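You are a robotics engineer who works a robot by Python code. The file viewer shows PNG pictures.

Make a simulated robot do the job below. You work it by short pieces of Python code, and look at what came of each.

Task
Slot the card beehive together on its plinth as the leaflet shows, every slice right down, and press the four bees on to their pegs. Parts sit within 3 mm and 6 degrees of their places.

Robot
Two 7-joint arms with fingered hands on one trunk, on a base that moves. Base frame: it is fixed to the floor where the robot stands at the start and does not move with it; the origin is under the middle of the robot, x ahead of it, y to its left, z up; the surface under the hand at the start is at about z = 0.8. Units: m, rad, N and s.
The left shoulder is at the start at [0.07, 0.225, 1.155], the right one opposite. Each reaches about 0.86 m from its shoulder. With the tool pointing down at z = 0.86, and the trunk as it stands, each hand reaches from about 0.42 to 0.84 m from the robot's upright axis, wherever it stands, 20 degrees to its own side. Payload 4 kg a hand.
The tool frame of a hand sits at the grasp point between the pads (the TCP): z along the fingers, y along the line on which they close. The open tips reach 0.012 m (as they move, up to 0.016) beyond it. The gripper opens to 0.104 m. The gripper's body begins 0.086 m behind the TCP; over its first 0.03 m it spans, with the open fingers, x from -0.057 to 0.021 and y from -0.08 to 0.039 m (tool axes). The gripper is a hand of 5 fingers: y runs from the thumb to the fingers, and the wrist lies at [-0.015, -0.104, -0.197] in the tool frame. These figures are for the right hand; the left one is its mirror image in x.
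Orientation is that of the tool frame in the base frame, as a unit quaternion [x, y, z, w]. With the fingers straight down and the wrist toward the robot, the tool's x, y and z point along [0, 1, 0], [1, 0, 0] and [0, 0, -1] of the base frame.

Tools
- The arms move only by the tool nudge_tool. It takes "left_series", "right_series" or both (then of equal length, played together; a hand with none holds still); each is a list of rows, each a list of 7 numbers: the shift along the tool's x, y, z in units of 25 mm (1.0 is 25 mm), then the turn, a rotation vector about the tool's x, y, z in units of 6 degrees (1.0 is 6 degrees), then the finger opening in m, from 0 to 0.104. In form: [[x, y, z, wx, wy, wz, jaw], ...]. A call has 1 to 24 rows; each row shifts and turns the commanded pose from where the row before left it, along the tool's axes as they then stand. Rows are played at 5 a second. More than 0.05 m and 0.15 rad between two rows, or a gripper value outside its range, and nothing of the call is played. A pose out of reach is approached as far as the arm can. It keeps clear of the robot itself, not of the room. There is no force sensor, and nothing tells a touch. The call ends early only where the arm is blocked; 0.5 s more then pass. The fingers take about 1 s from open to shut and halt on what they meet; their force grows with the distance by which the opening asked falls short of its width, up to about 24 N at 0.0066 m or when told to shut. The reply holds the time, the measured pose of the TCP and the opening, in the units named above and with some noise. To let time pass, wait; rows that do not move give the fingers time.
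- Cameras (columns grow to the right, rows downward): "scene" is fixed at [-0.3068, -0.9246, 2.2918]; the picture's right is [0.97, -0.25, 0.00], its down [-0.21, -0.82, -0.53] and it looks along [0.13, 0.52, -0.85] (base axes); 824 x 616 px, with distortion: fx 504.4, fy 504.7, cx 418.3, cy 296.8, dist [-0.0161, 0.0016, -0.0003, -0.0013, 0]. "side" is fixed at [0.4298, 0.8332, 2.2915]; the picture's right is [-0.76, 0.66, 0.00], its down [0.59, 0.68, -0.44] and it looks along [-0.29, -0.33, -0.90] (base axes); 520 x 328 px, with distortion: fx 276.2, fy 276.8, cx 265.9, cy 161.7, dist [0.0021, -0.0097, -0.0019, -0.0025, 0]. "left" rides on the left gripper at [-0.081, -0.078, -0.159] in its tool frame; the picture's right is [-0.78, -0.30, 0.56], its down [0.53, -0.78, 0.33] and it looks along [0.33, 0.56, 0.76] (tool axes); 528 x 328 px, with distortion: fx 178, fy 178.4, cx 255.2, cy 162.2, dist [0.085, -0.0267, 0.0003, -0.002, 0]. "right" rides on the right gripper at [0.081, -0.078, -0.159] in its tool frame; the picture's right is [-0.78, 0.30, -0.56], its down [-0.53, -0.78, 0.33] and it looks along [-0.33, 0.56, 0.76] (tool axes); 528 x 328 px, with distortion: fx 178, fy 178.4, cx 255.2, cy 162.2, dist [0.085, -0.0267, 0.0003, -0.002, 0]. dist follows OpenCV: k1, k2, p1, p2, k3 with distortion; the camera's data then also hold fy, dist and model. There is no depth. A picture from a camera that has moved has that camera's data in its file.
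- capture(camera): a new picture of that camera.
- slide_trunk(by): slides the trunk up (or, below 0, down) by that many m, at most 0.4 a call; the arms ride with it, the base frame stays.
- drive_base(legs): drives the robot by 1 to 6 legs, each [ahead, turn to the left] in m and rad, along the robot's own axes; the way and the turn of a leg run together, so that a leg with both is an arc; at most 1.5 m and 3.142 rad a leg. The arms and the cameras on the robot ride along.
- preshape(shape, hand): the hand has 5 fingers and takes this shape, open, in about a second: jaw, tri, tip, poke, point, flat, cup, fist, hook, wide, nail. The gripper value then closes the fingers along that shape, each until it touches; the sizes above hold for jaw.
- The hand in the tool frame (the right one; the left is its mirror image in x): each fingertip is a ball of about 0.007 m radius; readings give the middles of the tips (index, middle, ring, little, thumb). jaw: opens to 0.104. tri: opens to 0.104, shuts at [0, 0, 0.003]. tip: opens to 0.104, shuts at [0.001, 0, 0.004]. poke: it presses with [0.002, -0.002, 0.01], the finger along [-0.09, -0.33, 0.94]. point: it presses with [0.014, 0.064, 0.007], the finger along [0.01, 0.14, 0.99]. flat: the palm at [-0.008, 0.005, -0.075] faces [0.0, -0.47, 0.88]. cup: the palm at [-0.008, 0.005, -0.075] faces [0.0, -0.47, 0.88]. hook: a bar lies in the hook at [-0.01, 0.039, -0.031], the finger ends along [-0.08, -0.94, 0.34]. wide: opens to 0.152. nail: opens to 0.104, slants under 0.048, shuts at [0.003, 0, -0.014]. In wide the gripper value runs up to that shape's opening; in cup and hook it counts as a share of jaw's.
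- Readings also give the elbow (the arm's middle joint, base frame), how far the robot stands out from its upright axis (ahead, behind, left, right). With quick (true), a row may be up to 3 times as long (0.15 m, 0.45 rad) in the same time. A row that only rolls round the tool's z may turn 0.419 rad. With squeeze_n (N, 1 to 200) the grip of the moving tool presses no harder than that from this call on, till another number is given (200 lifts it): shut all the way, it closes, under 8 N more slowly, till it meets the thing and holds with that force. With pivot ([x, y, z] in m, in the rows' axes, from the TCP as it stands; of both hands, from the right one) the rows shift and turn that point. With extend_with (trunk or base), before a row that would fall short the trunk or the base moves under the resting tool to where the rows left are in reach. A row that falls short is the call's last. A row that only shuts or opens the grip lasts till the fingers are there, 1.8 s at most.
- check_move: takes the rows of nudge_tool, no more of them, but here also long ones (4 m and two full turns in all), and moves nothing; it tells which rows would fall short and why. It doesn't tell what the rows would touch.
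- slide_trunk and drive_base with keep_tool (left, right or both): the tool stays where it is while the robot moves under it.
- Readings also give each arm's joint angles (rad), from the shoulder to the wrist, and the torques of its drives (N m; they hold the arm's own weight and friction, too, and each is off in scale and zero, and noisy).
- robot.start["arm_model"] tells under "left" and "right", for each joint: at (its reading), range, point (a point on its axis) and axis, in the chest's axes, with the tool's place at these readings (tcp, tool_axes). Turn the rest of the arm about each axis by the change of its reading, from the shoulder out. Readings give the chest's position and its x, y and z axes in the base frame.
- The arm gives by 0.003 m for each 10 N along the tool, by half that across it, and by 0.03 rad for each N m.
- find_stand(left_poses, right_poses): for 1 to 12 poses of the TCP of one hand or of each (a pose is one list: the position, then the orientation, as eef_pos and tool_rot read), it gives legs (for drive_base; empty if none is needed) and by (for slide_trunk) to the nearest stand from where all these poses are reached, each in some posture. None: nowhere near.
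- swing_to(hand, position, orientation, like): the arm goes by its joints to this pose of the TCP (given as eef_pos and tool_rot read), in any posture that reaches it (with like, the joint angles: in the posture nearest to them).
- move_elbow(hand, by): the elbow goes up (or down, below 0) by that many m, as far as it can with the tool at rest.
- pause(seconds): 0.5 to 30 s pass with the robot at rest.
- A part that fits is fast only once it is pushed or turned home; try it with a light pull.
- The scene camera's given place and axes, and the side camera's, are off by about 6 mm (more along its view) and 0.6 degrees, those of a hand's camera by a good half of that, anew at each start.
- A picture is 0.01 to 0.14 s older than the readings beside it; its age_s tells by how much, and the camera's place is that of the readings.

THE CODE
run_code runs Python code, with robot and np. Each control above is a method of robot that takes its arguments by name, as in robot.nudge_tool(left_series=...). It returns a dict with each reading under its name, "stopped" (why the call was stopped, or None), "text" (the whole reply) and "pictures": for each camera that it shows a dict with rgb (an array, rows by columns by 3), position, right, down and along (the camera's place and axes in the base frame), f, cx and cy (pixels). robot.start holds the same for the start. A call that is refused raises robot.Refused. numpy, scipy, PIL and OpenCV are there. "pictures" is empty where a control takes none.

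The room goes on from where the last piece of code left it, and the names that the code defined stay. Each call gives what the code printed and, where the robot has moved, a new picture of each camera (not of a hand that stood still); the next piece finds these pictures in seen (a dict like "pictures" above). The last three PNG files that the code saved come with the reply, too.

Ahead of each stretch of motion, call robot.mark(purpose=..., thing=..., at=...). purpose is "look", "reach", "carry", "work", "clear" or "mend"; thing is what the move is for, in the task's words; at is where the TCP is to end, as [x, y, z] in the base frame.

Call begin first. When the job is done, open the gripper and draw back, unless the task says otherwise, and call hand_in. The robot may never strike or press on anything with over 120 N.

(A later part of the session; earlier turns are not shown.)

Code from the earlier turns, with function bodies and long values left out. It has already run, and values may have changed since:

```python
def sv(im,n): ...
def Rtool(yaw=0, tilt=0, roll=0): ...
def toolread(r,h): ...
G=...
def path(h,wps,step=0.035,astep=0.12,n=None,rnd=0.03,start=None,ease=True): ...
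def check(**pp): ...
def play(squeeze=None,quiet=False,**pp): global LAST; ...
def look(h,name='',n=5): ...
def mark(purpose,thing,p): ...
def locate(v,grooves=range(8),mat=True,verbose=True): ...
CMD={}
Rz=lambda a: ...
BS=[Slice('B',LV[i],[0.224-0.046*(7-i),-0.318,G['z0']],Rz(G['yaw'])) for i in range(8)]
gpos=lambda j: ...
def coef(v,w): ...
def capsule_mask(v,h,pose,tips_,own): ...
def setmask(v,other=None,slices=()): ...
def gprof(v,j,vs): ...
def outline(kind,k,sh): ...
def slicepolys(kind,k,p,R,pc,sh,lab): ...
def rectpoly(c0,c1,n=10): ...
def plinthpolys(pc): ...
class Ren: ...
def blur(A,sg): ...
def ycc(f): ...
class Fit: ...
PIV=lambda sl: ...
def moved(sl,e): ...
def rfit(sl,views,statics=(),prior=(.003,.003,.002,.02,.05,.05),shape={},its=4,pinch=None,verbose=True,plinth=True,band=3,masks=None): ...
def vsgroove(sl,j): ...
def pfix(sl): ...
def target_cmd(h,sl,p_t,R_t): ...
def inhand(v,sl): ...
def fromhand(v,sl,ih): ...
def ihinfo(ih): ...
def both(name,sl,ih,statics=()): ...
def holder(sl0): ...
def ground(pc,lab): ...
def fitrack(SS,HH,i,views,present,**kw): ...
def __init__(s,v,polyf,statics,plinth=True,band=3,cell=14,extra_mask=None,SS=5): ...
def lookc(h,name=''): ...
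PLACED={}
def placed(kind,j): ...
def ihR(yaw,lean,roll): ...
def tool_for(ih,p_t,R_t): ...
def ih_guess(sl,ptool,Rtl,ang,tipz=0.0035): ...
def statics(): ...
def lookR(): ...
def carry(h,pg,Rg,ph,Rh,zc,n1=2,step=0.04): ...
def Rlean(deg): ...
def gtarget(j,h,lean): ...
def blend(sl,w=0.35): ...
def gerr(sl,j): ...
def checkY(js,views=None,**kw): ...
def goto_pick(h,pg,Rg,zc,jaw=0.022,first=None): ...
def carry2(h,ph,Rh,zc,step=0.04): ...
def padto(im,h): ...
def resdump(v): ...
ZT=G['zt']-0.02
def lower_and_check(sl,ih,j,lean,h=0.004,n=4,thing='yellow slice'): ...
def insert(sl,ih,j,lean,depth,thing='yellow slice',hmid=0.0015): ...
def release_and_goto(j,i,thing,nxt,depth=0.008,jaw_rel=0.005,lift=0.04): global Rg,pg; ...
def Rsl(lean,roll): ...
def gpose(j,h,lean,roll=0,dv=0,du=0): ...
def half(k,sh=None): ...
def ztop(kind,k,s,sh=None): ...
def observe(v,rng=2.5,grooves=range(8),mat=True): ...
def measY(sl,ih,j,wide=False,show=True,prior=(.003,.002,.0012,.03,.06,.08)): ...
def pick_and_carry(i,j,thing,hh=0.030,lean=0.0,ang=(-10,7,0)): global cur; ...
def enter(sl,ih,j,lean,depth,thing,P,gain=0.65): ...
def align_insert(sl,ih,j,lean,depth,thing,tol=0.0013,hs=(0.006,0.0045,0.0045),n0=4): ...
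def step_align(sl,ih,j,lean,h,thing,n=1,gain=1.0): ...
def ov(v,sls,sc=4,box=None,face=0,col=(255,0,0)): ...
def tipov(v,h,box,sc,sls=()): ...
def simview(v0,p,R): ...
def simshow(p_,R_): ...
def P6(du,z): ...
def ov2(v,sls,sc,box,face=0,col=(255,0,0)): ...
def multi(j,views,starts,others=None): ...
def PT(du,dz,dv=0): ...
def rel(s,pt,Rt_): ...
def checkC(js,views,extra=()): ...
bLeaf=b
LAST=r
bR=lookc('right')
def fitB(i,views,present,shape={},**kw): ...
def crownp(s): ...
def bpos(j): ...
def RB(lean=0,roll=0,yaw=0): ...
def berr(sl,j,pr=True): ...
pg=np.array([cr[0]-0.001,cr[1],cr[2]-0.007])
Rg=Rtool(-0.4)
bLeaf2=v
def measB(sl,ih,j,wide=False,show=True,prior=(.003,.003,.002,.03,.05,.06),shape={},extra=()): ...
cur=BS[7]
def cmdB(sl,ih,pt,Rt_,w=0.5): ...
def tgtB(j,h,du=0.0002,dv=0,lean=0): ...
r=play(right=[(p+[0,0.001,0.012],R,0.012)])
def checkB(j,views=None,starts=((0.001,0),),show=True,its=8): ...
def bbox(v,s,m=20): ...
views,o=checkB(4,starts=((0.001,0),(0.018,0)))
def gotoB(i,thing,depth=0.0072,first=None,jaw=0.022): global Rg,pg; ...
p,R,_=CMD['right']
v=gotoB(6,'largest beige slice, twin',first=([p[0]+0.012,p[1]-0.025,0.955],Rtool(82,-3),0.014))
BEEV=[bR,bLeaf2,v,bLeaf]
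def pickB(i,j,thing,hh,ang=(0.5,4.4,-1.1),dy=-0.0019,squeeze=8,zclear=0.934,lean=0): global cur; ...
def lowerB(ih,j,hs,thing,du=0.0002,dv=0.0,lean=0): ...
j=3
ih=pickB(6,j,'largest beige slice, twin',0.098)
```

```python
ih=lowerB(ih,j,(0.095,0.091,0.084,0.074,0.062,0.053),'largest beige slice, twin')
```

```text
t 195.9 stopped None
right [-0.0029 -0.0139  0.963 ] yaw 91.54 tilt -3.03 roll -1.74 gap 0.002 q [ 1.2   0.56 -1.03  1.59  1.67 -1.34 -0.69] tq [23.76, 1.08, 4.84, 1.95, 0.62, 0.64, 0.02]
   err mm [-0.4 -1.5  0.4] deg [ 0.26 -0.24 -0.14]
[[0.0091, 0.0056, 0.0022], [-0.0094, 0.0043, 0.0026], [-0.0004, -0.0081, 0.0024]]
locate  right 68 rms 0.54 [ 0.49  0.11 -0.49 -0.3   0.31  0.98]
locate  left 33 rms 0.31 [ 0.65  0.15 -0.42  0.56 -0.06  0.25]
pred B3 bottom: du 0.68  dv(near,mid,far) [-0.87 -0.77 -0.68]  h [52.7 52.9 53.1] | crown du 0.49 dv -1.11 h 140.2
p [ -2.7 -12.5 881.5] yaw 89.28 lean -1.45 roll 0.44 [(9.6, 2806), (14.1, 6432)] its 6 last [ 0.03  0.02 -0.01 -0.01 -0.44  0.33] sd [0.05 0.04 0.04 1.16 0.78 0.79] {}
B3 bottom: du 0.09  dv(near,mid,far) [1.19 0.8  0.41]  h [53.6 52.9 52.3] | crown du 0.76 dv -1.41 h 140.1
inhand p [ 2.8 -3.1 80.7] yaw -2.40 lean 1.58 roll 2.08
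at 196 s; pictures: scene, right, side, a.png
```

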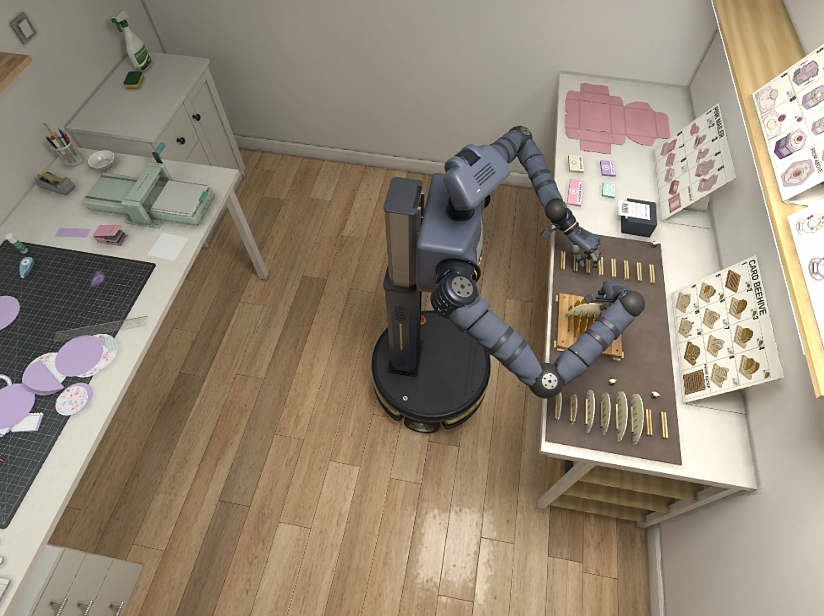

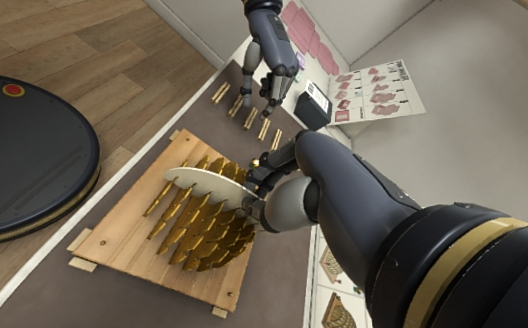

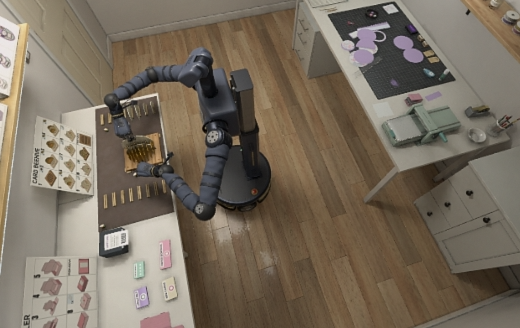

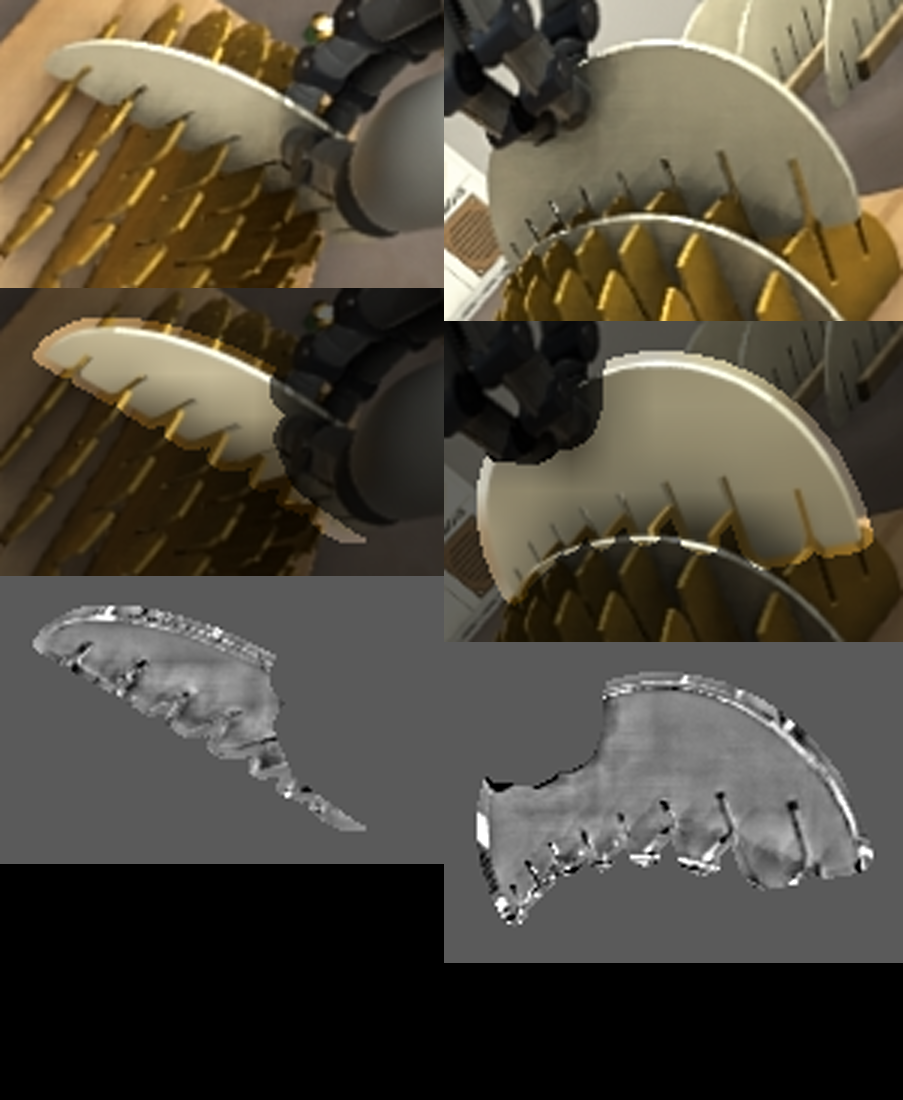

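```python
def lowerB2(ih,j,hs,thing,du=0.0002,dv=0.0005,lean=0):
    pl=[cmdB(cur,ih,*tgtB(j,h,du,dv,lean)) for h in hs]
    mark('work',thing,pl[-1][0]); r=play(right=pl); print(np.array(r['right_fingertips'])[[0,1,4]].tolist())
    ez=toolread(r,'right')[0][2]-pl[-1][0][2]; return ez
def releaseB(j,thing,jaw=0.008,up=(0,0,0.012)):
    p,R,_=CMD['right']; up=np.array(up)
    mark('clear',thing,p+up)
    play(right=[(p,R,jaw)],quiet=True)
    r=play(right=[(p+up,R,0.012)])
    views,o=checkB(j); PLACED[('B',j)]=o[0]; return views
ez=lowerB2(ih,j,(0.049,0.044,0.039,0.034,0.029,0.024),'largest beige slice, twin')
if ez<0.0015: views=releaseB(j,'largest beige slice, twin')
else: ih=measB(cur,ih,j)
```

```text
t 197.4 stopped None
right [-0.0029 -0.013   0.9335] yaw 92.12 tilt -1.40 roll -1.83 gap 0.002 q [ 1.17  0.55 -1.06  1.59  1.63 -1.31 -0.72] tq [23.24, 0.24, 4.57, 2.08, 0.61, 0.64, 0.03]
   err mm [ 0.1 -1.8 -0. ] deg [-0.    0.18  0.14]
[[0.0091, 0.0056, 0.0022], [-0.0094, 0.0043, 0.0026], [-0.0004, -0.0081, 0.0024]]
t 199.2 stopped None
right [-0.0032 -0.0117  0.944 ] yaw 92.24 tilt -1.42 roll -1.94 gap 0.0125 q [ 1.18  0.55 -1.05  1.59  1.64 -1.33 -0.7 ] tq [24.44, 0.38, 4.75, 1.9, 0.74, 0.55, 0.1]
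   err mm [-0.3 -0.5 -1.5] deg [0.02 0.07 0.26]
locate  right 68 rms 0.61 [-0.11 -0.1   0.56 -0.47  0.2   0.17]
locate  left 33 rms 0.34 [ 0.51  0.06 -0.56  0.5   0.42  0.2 ]
p [ -2.7 -13.  829.9] yaw 89.39 lean -0.17 roll 0.01 [(12.3, 1973), (22.7, 2352)] its 8 last [ 0.03 -0.03  0.    0.73 -0.71  0.18] sd [0.05 0.05 0.03 1.11 0.91 0.69] {}
B3 bottom: du 0.06  dv(near,mid,far) [0.53 0.29 0.05]  h [1.3 1.2 1.2] | crown du 0.07 dv 0.03 h 88.5
at 199 s; pictures: scene, right, side, a.png, b.png
```

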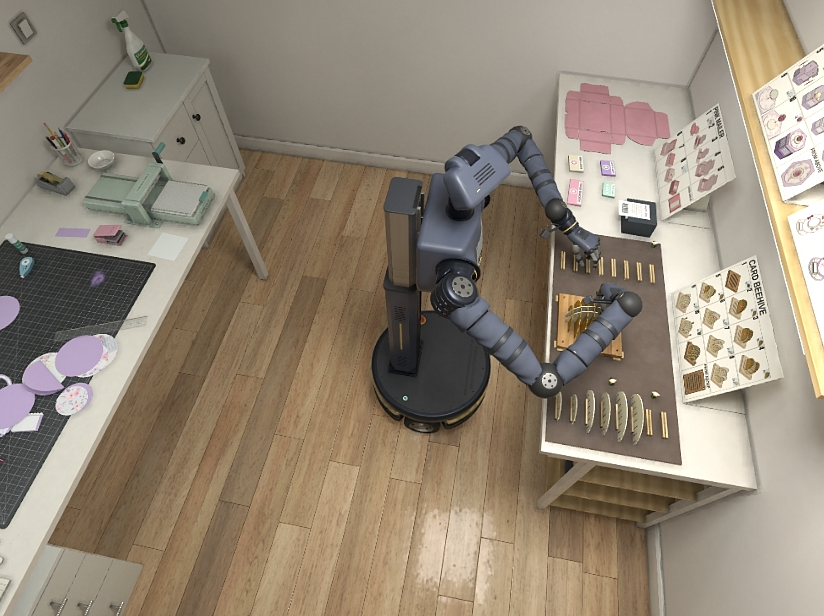

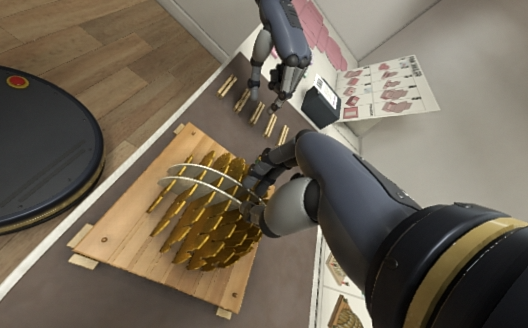

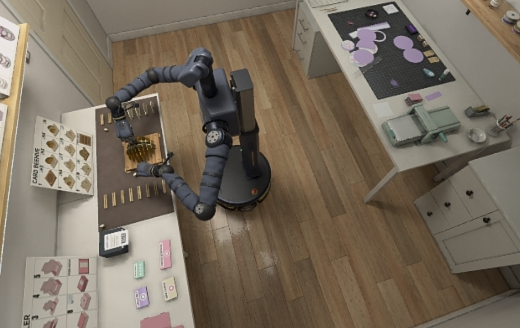

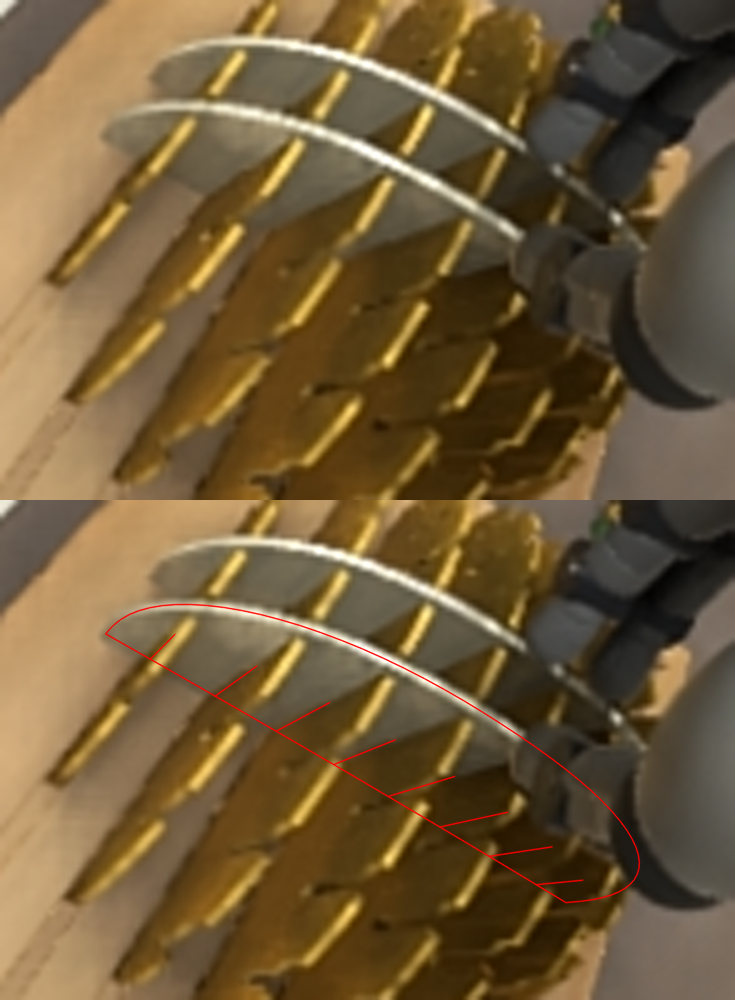

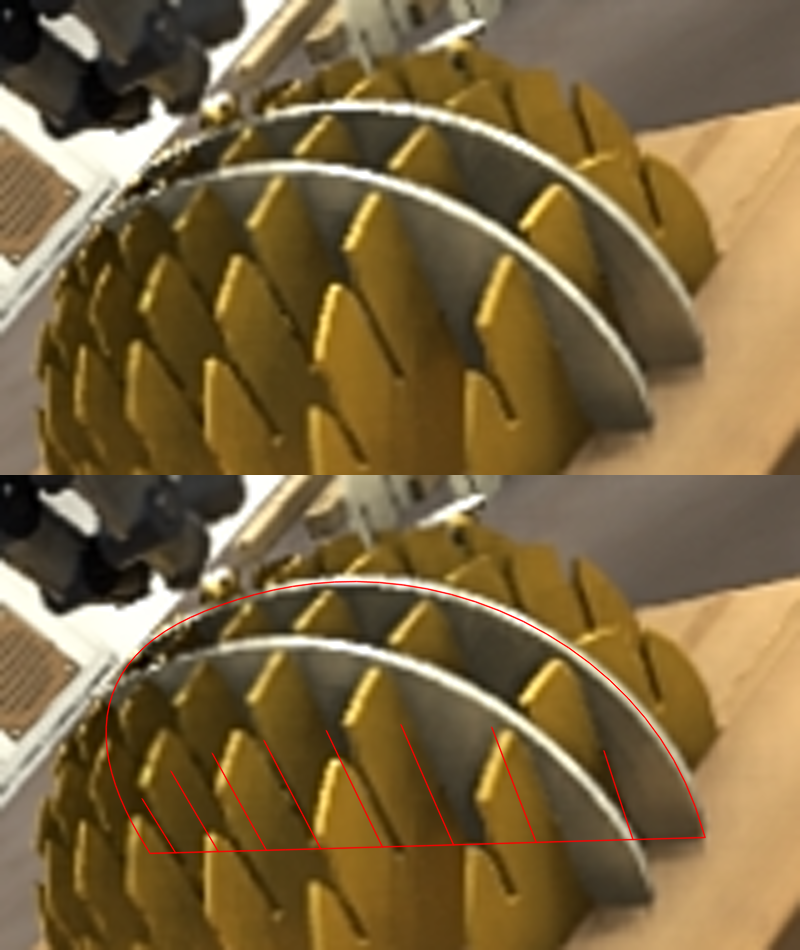

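```python
def firstB(z=0.955):
    p,R,_=CMD['right']; return ([p[0]+0.008,p[1]-0.025,max(z,p[2]+0.004)],Rtool(82,-2),0.014)
v=gotoB(5,'second-size beige slice',first=firstB()); BEEV.append(v)
```

```text
t 203.3 stopped None
right [ 0.1297 -0.3165  0.8845] yaw 0.01 tilt -0.03 roll 0.25 gap 0.0238 q [ 1.09  0.92 -1.05  1.41  0.99 -1.05  0.47] tq [22.01, 4.89, 5.18, 1.75, -0.34, 0.5, 0.08]
   err mm [ 0.8  0.4 -0.8] deg [ 0.25 -0.03  0.41]
tool [ 0.1291 -0.3168  0.885 ] [[0.0089, 0.0188, 0.0035], [-0.0091, 0.0193, 0.0042], [-0.0003, -0.0199, 0.0031]]
p [ 135.3 -317.   810. ] yaw 0.83 lean -3.51 roll -0.07 [(12.4, 2366)] its 9 last [ 0.04  0.01 -0.06 -0.34  1.25  1.51] sd [0.08 0.11 0.21 1.65 1.43 1.52] {}
5    top [ 0.1301 -0.3169  0.8937]
p [  85.2 -316.4  810.6] yaw -0.38 lean -1.14 roll -0.04 [(11.9, 2667)] its 10 last [-0.01  0.02 -0.05  1.34  1.04  0.1 ] sd [0.04 0.1  0.16 1.49 0.79 0.69] {}
4    top [ 0.0836 -0.3164  0.8944]
at 203 s; pictures: scene, right, side, a.png
```

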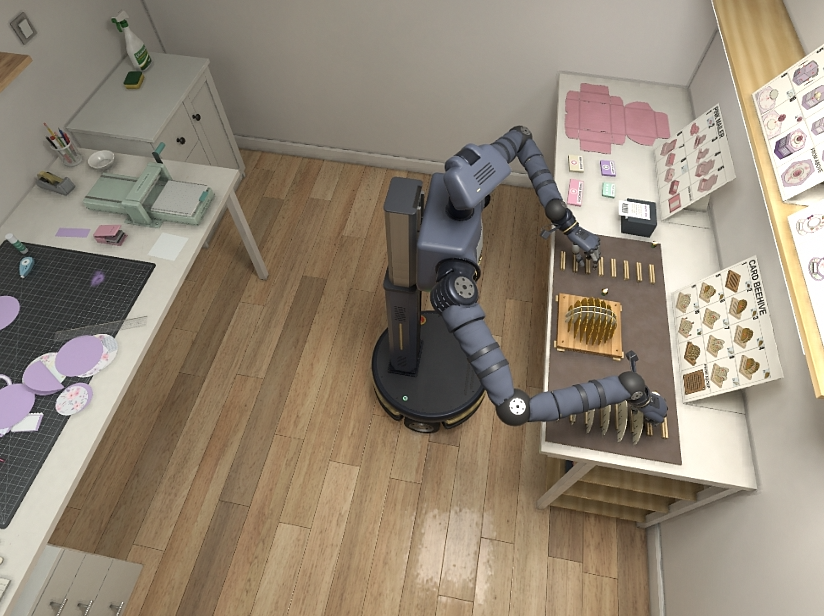

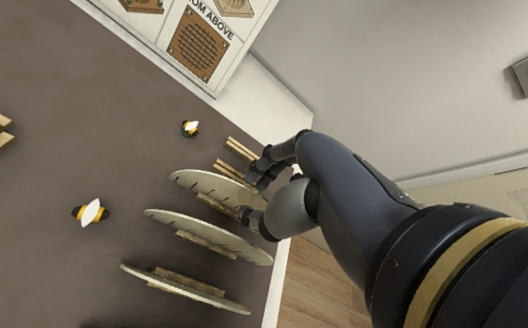

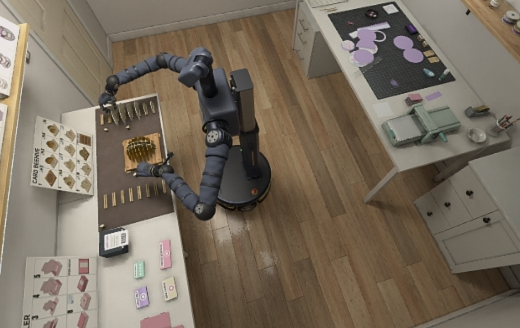

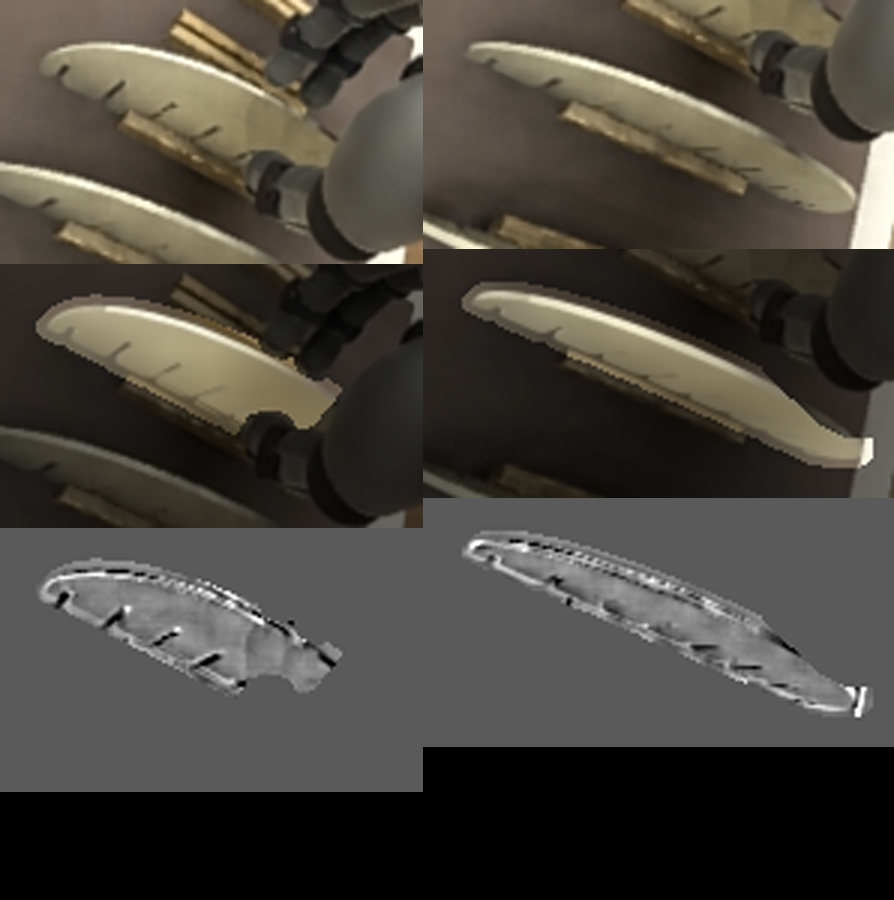

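```python
j=5; ih=pickB(5,j,'second-size beige slice',0.096,ang=(-0.8,3.2,0.2),dy=-0.0015)
```

```text
[[0.0087, 0.0043, 0.004], [-0.0086, 0.0044, 0.0048], [0.0002, -0.0085, 0.0028]]
t 209.9 stopped None
right [-0.0037  0.0267  1.0025] yaw 90.33 tilt -3.22 roll -0.26 gap 0.0 q [ 1.27  0.45 -1.02  1.55  1.66 -1.38 -0.57] tq [25.52, -0.56, 4.68, 1.67, 0.52, 0.66, -0.06]
   err mm [-1.2 -1.3  0.1] deg [ 0.02 -0.02 -0.04]
[[0.0087, 0.0043, 0.004], [-0.0086, 0.0044, 0.0048], [0.0002, -0.0086, 0.002]]
locate  right 55 rms 0.50 [ 0.11  0.34  0.08  0.22  0.43 -0.15]
locate  left 33 rms 0.37 [ 0.51 -0.06 -0.49  0.21  0.62  0.27]
pred B5 bottom: du -0.77  dv(near,mid,far) [-0.43 -0.32 -0.2 ]  h [96.2 96.3 96.4] | crown du -0.87 dv -0.43 h 180.2
p [ -3.1  23.3 925. ] yaw 91.03 lean 2.47 roll -1.31 [(7.8, 2808), (14.5, 7633)] its 1 last [-0.01 -0.01  0.02 -0.18  0.75  0.2 ] sd [0.02 0.03 0.03 0.79 0.55 0.43] {}
B5 bottom: du -0.63  dv(near,mid,far) [-5.47 -3.39 -1.31]  h [94.6 96.4 98.2] | crown du -2.64 dv 0.17 h 180.2
inhand p [ 0.2 -8.6 77.3] yaw 0.60 lean 5.74 roll -0.96
at 210 s; pictures: scene, right, side, a.png
```

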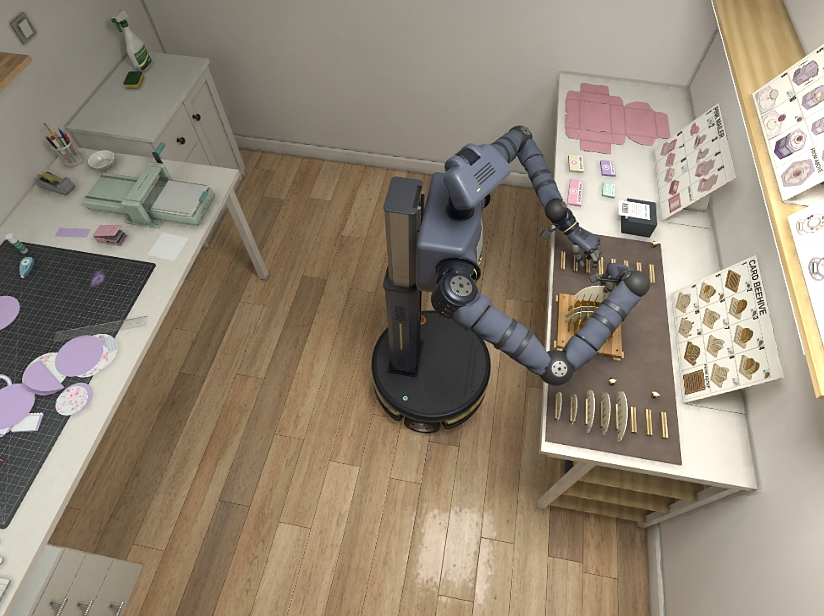

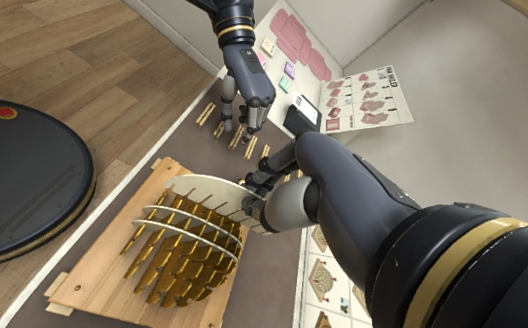

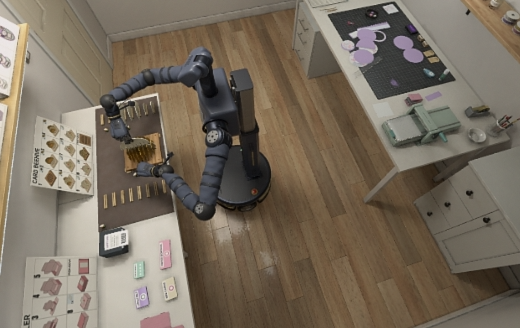

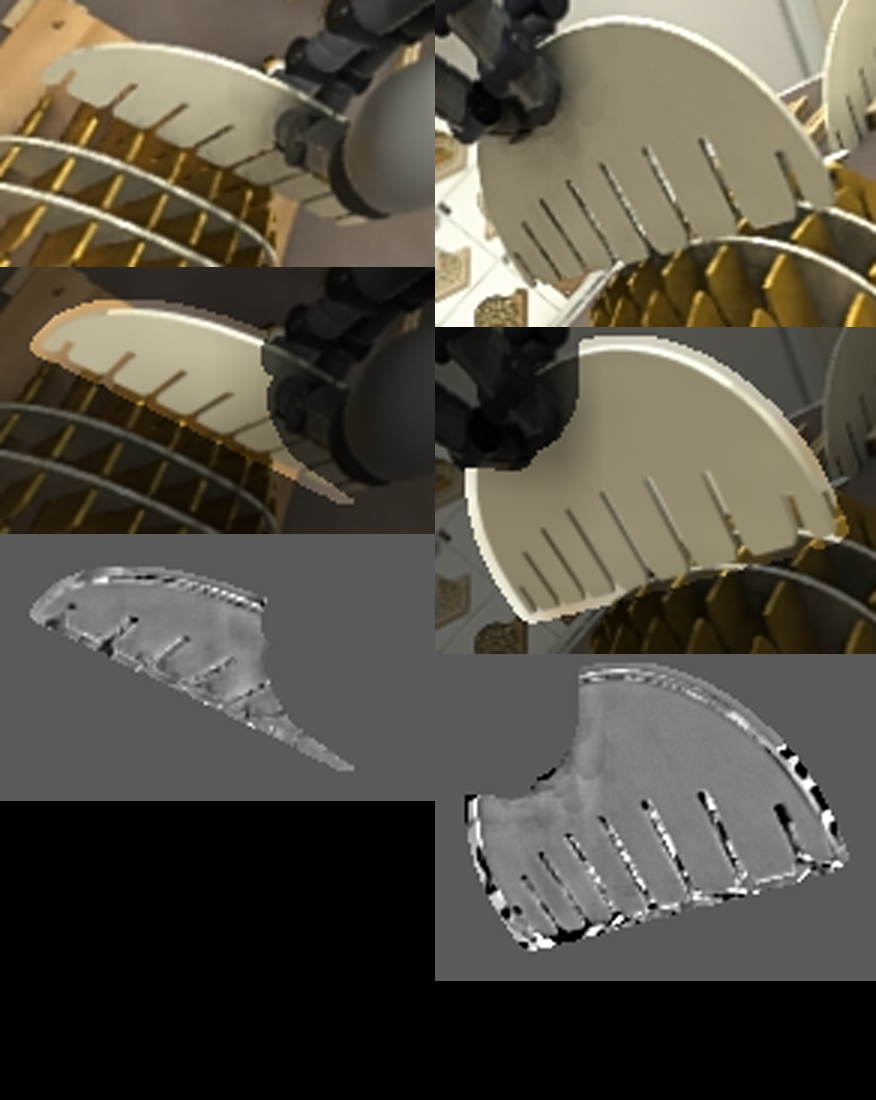

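```python
def insertB(ih,j,thing,h1,h2,up=(0,0,0.012),lean=0):
    ih=lowerB(ih,j,h1,thing,dv=0.0004,lean=lean); E,T=berr(cur,j,pr=False)
    ez=toolread(LAST,'right')[0][2]-CMD['right'][0][2]
    if abs(E[1,0])>0.002 or np.abs(E[:,1]-0.0004).max()>0.0023 or ez>0.0018: print('STOP half way'); return ih,False
    ez=lowerB2(ih,j,h2,thing,dv=0.0004,lean=lean)
    if ez>0.0016: print('STOP loaded'); return measB(cur,ih,j),False
    releaseB(j,thing,up=up); return ih,True
ih,ok=insertB(ih,j,'second-size beige slice',(0.093,0.089,0.082,0.072,0.060,0.051),(0.047,0.042,0.037,0.032,0.027))
```

```text
t 211.6 stopped None
right [-0.0015  0.0272  0.9552] yaw 89.08 tilt -5.54 roll 0.99 gap 0.0 q [ 1.17  0.46 -1.02  1.54  1.63 -1.3  -0.62] tq [24.45, -0.25, 4.7, 2.32, 0.68, 0.62, 0.01]
   err mm [-1.3 -0.9 -2. ] deg [-0.15 -0.07  0.26]
[[0.0087, 0.0043, 0.004], [-0.0086, 0.0044, 0.0048], [-0.0003, -0.0091, 0.0021]]
locate  right 47 rms 0.61 [ 1.17  0.53  1.26  0.19 -0.76  0.78]
locate  left 30 rms 0.32 [ 0.54  0.05 -0.36  0.48  0.23 -0.08]
pred B5 bottom: du 0.50  dv(near,mid,far) [-0.71 -0.31  0.09]  h [49.3 49.4 49.6] | crown du 0.35 dv 0.01 h 133.3
p [ -1.4  26.3 878.7] yaw 90.05 lean 0.21 roll 0.13 [(10.0, 2638), (13.7, 4859)] its 8 last [ 0.   -0.01  0.    0.28  0.05 -0.09] sd [0.04 0.05 0.05 1.28 0.91 0.64] {}
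B5 bottom: du 1.06  dv(near,mid,far) [-1.05 -0.38  0.3 ]  h [50.2 50.  49.9] | crown du 1.24 dv -0.07 h 133.9
inhand p [-0.4 -8.6 76.7] yaw 0.80 lean 5.73 roll -0.72
t 213.8 stopped None
right [-0.0022  0.0281  0.9323] yaw 88.89 tilt -5.68 roll 0.33 gap 0.0 q [ 1.13  0.47 -1.03  1.55  1.6  -1.26 -0.64] tq [22.75, -0.37, 4.49, 3.36, 1.18, 0.47, 0.29]
   err mm [-0.9 -0.2 -1.2] deg [-0.14 -0.54  0.33]
[[0.0098, 0.0037, 0.004], [-0.0098, 0.0045, 0.0044], [0.0009, -0.0042, 0.001]]
t 216.6 stopped None
right [-0.0034  0.028   0.9444] yaw 88.77 tilt -5.63 roll 0.56 gap 0.0119 q [ 1.14  0.47 -1.02  1.56  1.6  -1.28 -0.62] tq [24.63, 0.51, 4.61, 2.61, 0.79, 0.55, 0.05]
   err mm [-2.  -0.3 -1.1] deg [-0.19 -0.31  0.23]
locate  right 49 rms 0.55 [ 0.65 -0.04  0.04 -0.04  0.02 -0.09]
locate  left 32 rms 0.34 [ 0.37 -0.03 -0.48  0.43  0.65 -0.2 ]
p [ -2.6  26.9 830. ] yaw 89.37 lean 0.00 roll 0.15 [(24.6, 1612), (15.4, 2713)] its 5 last [ 0.03  0.04  0.01 -0.02 -0.37  0.15] sd [0.05 0.05 0.03 1.1  0.96 0.68] {}
B5 bottom: du -0.12  dv(near,mid,far) [ 0.4   0.14 -0.12]  h [1.6 1.4 1.2] | crown du 0.10 dv 0.14 h 85.3
at 217 s; pictures: scene, right, side, a.png, b.png
```

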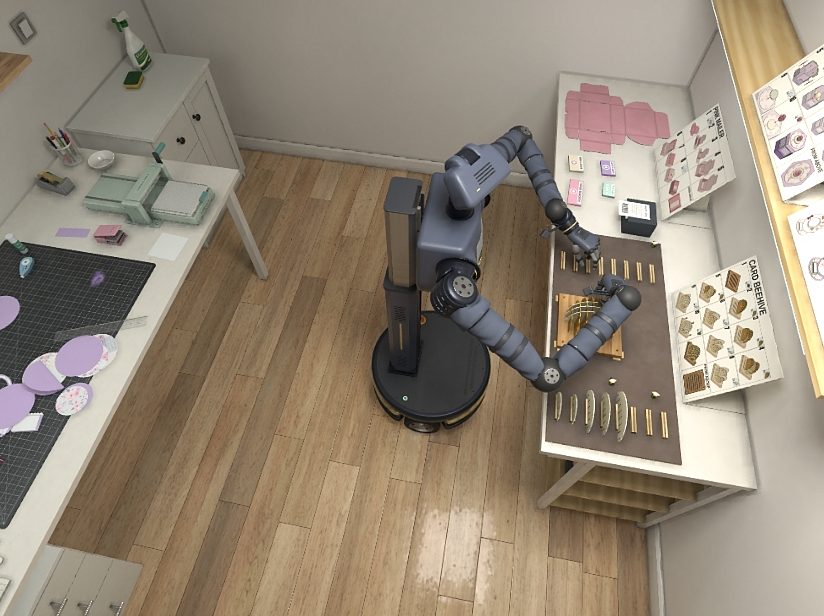

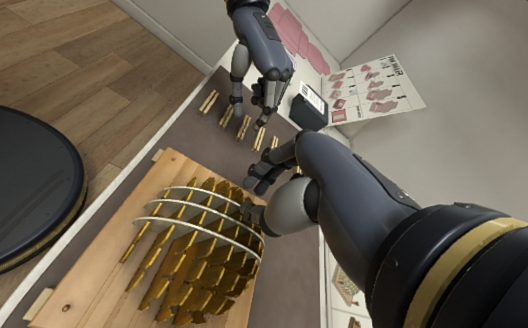

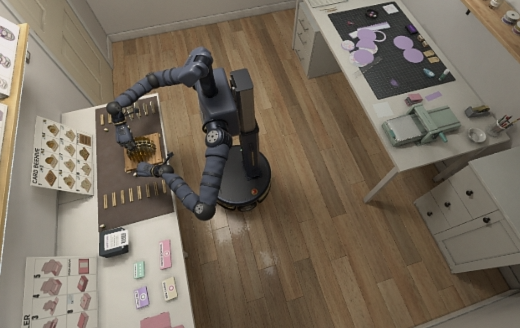

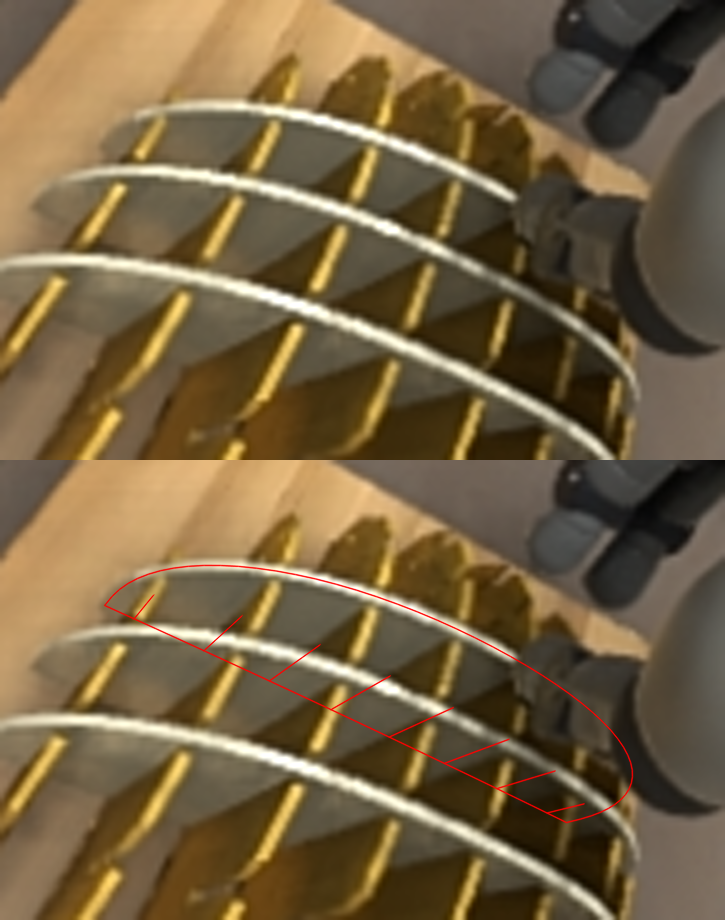

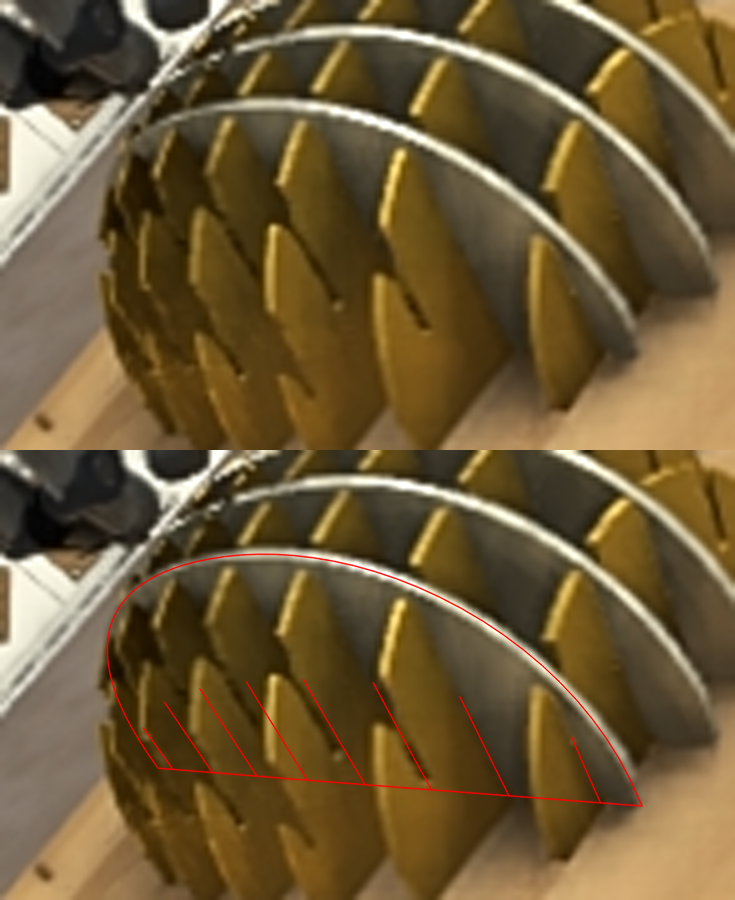

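```python
v=gotoB(4,'second-size beige slice, twin',first=firstB()); BEEV.append(v)
d=crownp(BS[4])-v.tool()[0]; print(d)
if abs(d[0])<0.003 and abs(d[1])<0.003:
    j=2; ih=pickB(4,j,'second-size beige slice, twin',0.096,ang=(0,4.2,-0.3),dy=-0.0017)
```

```text
t 220.8 stopped None
right [ 0.0824 -0.3158  0.8841] yaw 0.01 tilt -0.19 roll 0.29 gap 0.0223 q [ 0.98  1.03 -0.98  1.62  0.96 -1.09  0.56] tq [19.07, 6.1, 4.84, 2.05, -0.45, 0.63, 0.06]
   err mm [-0.7  0.6 -1.2] deg [ 0.29 -0.19  0.41]
tool [ 0.0828 -0.3162  0.8849] [[0.0088, 0.0184, 0.0045], [-0.0084, 0.0184, 0.004], [0.0002, -0.0188, 0.0028]]
p [  89.6 -316.7  809.8] yaw 1.27 lean -3.72 roll -0.09 [(11.3, 2288)] its 9 last [ 0.09 -0.15 -0.23  0.56  0.95  0.25] sd [0.09 0.11 0.21 1.62 1.46 1.69] {}
4    top [ 0.0841 -0.3167  0.8935]
p [  39.4 -315.6  809.1] yaw -0.28 lean -1.52 roll -0.02 [(11.6, 2131)] its 10 last [-0.01 -0.06 -0.09  1.14  1.2   0.14] sd [0.04 0.1  0.18 1.54 1.08 0.82] {}
3    top [ 0.0374 -0.3155  0.884 ]
[ 0.0013 -0.0005  0.0087]
[[0.0076, 0.0058, 0.0027], [-0.0074, 0.0058, 0.0037], [0.0002, -0.0072, 0.0021]]
t 227.6 stopped None
right [-0.0037 -0.0315  1.002 ] yaw 89.73 tilt -3.95 roll 0.15 gap 0.0 q [ 1.22  0.58 -0.94  1.59  1.71 -1.43 -0.64] tq [23.69, 1.34, 4.58, 2.4, 0.65, 0.65, 0.09]
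   err mm [-0.5  0.4 -0.4] deg [-0.25 -0.15  0.19]
[[0.0091, 0.0063, 0.004], [-0.009, 0.0033, 0.0042], [0.0004, -0.0087, 0.003]]
locate  right 55 rms 0.53 [ 0.26 -0.08  0.27 -0.13  0.27 -0.34]
locate  left 33 rms 0.32 [ 0.42 -0.08 -0.38  0.12  0.56  0.14]
pred B2 bottom: du 0.14  dv(near,mid,far) [-0.2   0.02  0.24]  h [95.1 95.4 95.6] | crown du -0.11 dv 0.29 h 179.2
p [ -4.3 -30.1 924.9] yaw 86.68 lean -1.09 roll 0.45 [(10.6, 2596), (13.8, 6362)] its 2 last [-0.02 -0.   -0.    0.23 -0.03 -0.36] sd [0.03 0.04 0.06 0.94 0.84 0.5 ] {}
B2 bottom: du -1.42  dv(near,mid,far) [ 7.03  3.13 -0.78]  h [96.9 96.3 95.7] | crown du -0.84 dv 1.50 h 180.2
inhand p [ 0.8 -3.9 76.7] yaw -3.04 lean 2.91 roll 0.11
at 228 s; pictures: scene, right, side, a.png
```

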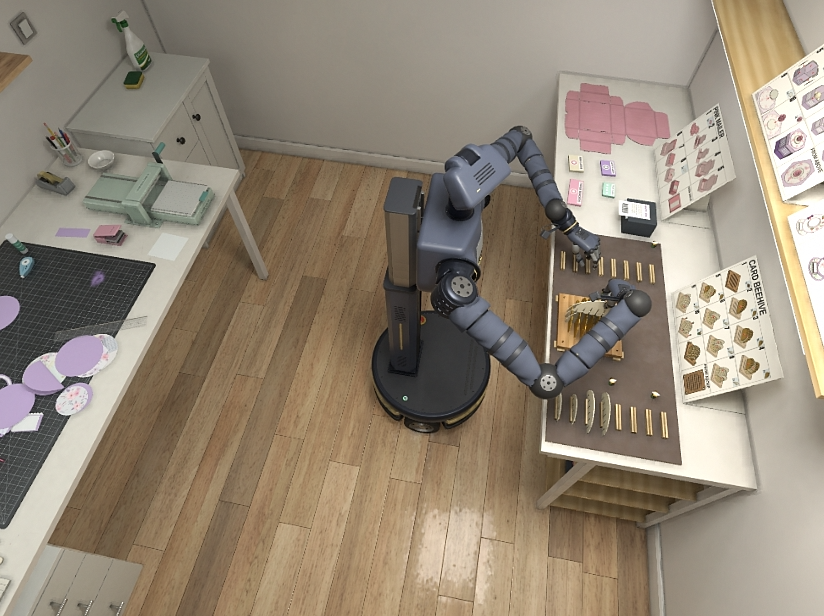

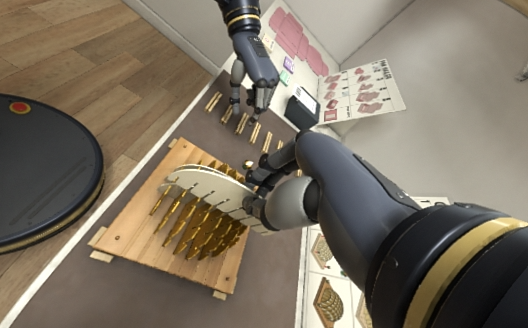

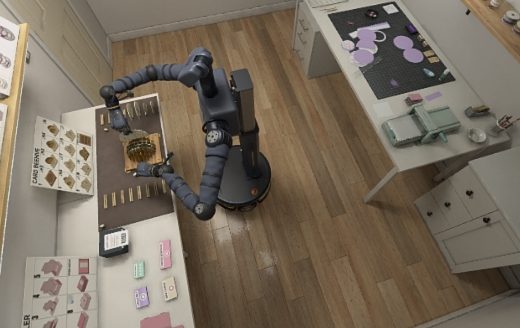

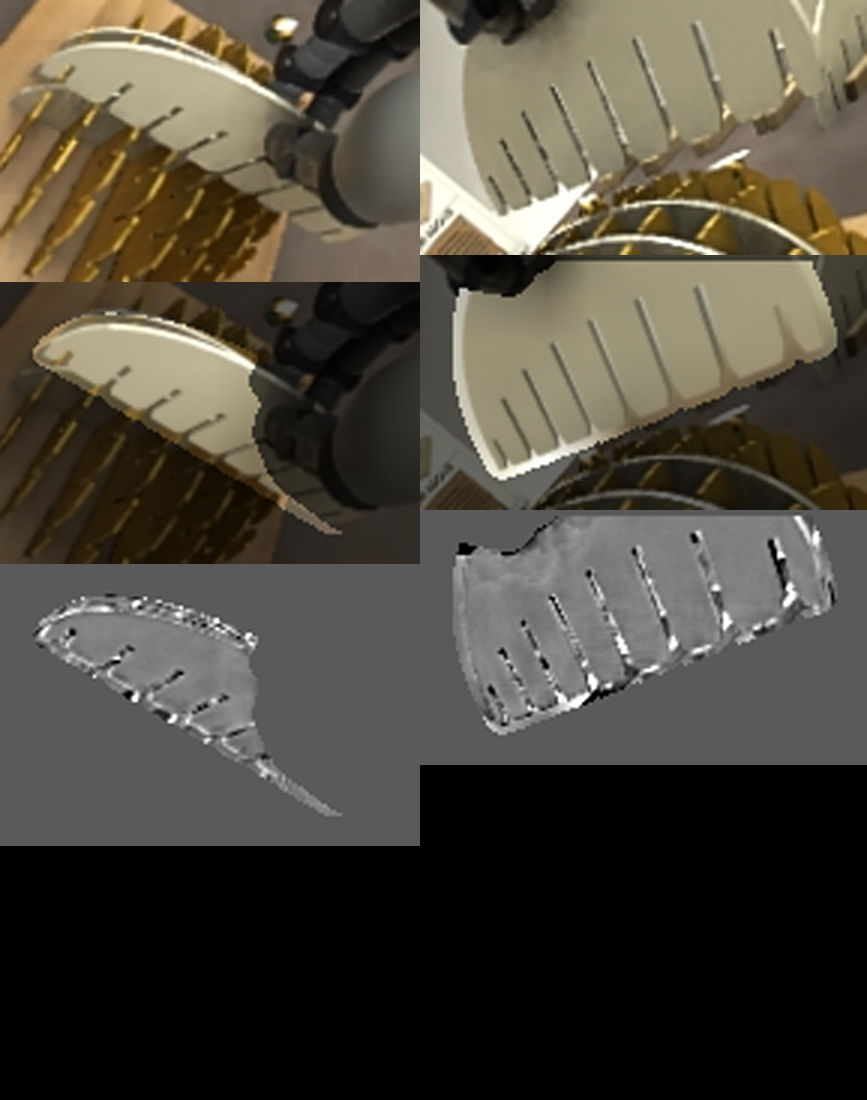

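```python
ih,ok=insertB(ih,j,'second-size beige slice, twin',(0.093,0.089,0.082,0.072,0.060,0.051),(0.047,0.042,0.037,0.032,0.028))
```

```text
t 229.1 stopped None
right [-0.0038 -0.0329  0.9563] yaw 92.45 tilt -2.99 roll -0.37 gap 0.0 q [ 1.15  0.57 -0.96  1.57  1.67 -1.4  -0.74] tq [24.56, 1.84, 5.08, 2.83, 0.75, 0.58, -0.01]
   err mm [-1.7  0.1 -0.5] deg [ 0.   -0.18 -0.08]
[[0.0069, 0.0048, 0.0036], [-0.0076, 0.0044, 0.0033], [-0.0001, -0.0083, 0.0023]]
locate  right 51 rms 0.55 [ 0.6  -0.26 -0.18 -0.4   0.48 -0.07]
locate  left 32 rms 0.33 [ 0.54  0.01 -0.39  0.28  0.29  0.21]
pred B2 bottom: du 0.07  dv(near,mid,far) [0.45 0.25 0.06]  h [50.6 50.7 50.8] | crown du -0.02 dv 0.18 h 134.6
p [ -3.2 -35.2 879.7] yaw 90.24 lean 1.76 roll 0.80 [(14.6, 2756), (14.8, 5602)] its 8 last [-0.04 -0.03 -0.09  2.83  3.72  1.8 ] sd [0.04 0.04 0.04 1.25 0.93 0.71] {}
B2 bottom: du -0.29  dv(near,mid,far) [-2.83 -1.93 -1.04]  h [52.1 51.1 50. ] | crown du 0.84 dv 0.65 h 134.9
inhand p [ 1.3 -6.  76.3] yaw -2.21 lean 4.72 roll 1.01
STOP half way
at 229 s; pictures: scene, right, side, a.png
```

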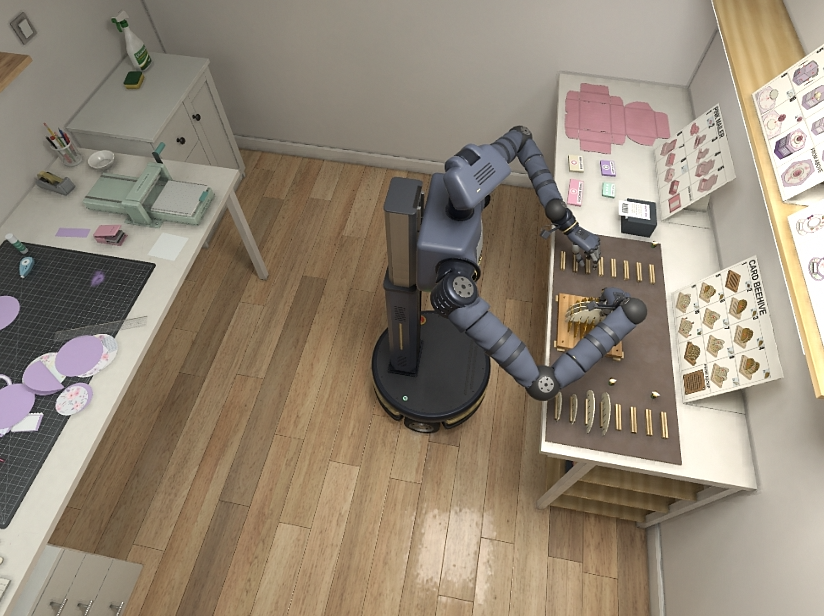

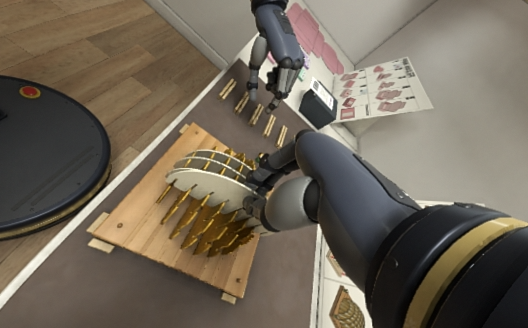

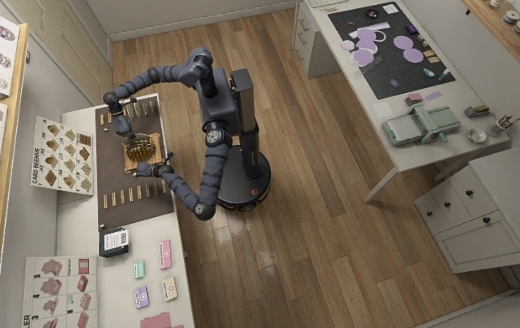

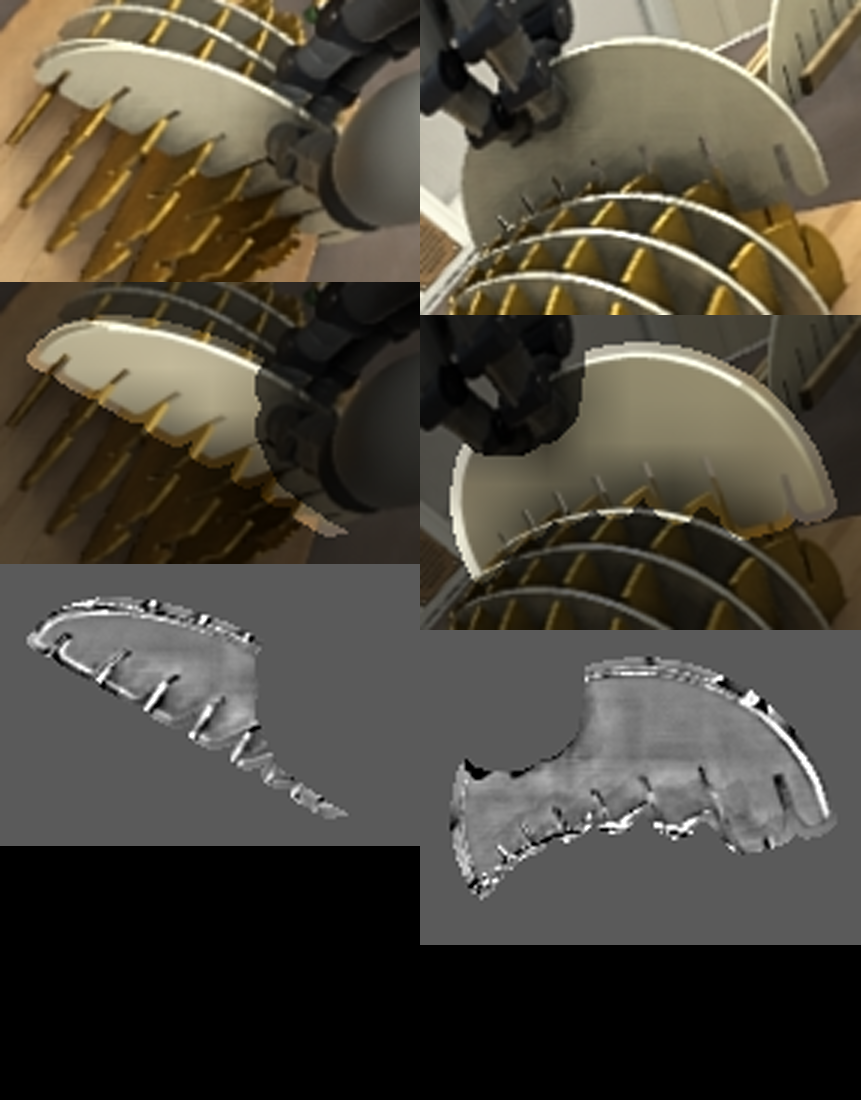

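```python
def refitB(sl,j,coarse=3):
    a,b=sl.views
    for k in range(2):
        for v in(a,b): setmask(v,slices=[sl]+statics())
        F=rfit(sl,[a,b],statics(),prior=(.003,.003,.002,.03,.05,.06),its=8,coarse=coarse if k==0 else 0,ref=sl.pred); berr(sl,j)
    ih=inhand(a,sl); print(ihinfo(ih)); sv(np.hstack([padto(F[0].show(3),1100),padto(F[1].show(3),1100)]),'a.png'); return ih
ih=refitB(cur,j)
```

```text
p [ -3.4 -35.7 879.5] yaw 90.44 lean 2.25 roll 0.88 [(14.2, 2811), (14.8, 5614)] its 11 last [-0.01 -0.06 -0.02  2.2   0.44  0.27] sd [0.04 0.05 0.04 1.45 0.9  0.71] {}
B2 bottom: du -0.47  dv(near,mid,far) [-3.56 -2.41 -1.25]  h [52.1 50.9 49.7] | crown du 0.77 dv 0.91 h 134.7
p [ -3.4 -35.7 879.5] yaw 90.46 lean 2.26 roll 0.88 [(14.1, 2818), (14.4, 5615)] its 1 last [ 0.02  0.02  0.02 -0.04  0.16  0.3 ] sd [0.04 0.04 0.04 1.25 0.86 0.65] {}
B2 bottom: du -0.48  dv(near,mid,far) [-3.57 -2.39 -1.21]  h [52.1 50.9 49.7] | crown du 0.75 dv 0.94 h 134.7
inhand p [ 1.5 -6.5 76.4] yaw -1.98 lean 5.22 roll 1.11
at 229 s; pictures: a.png
```

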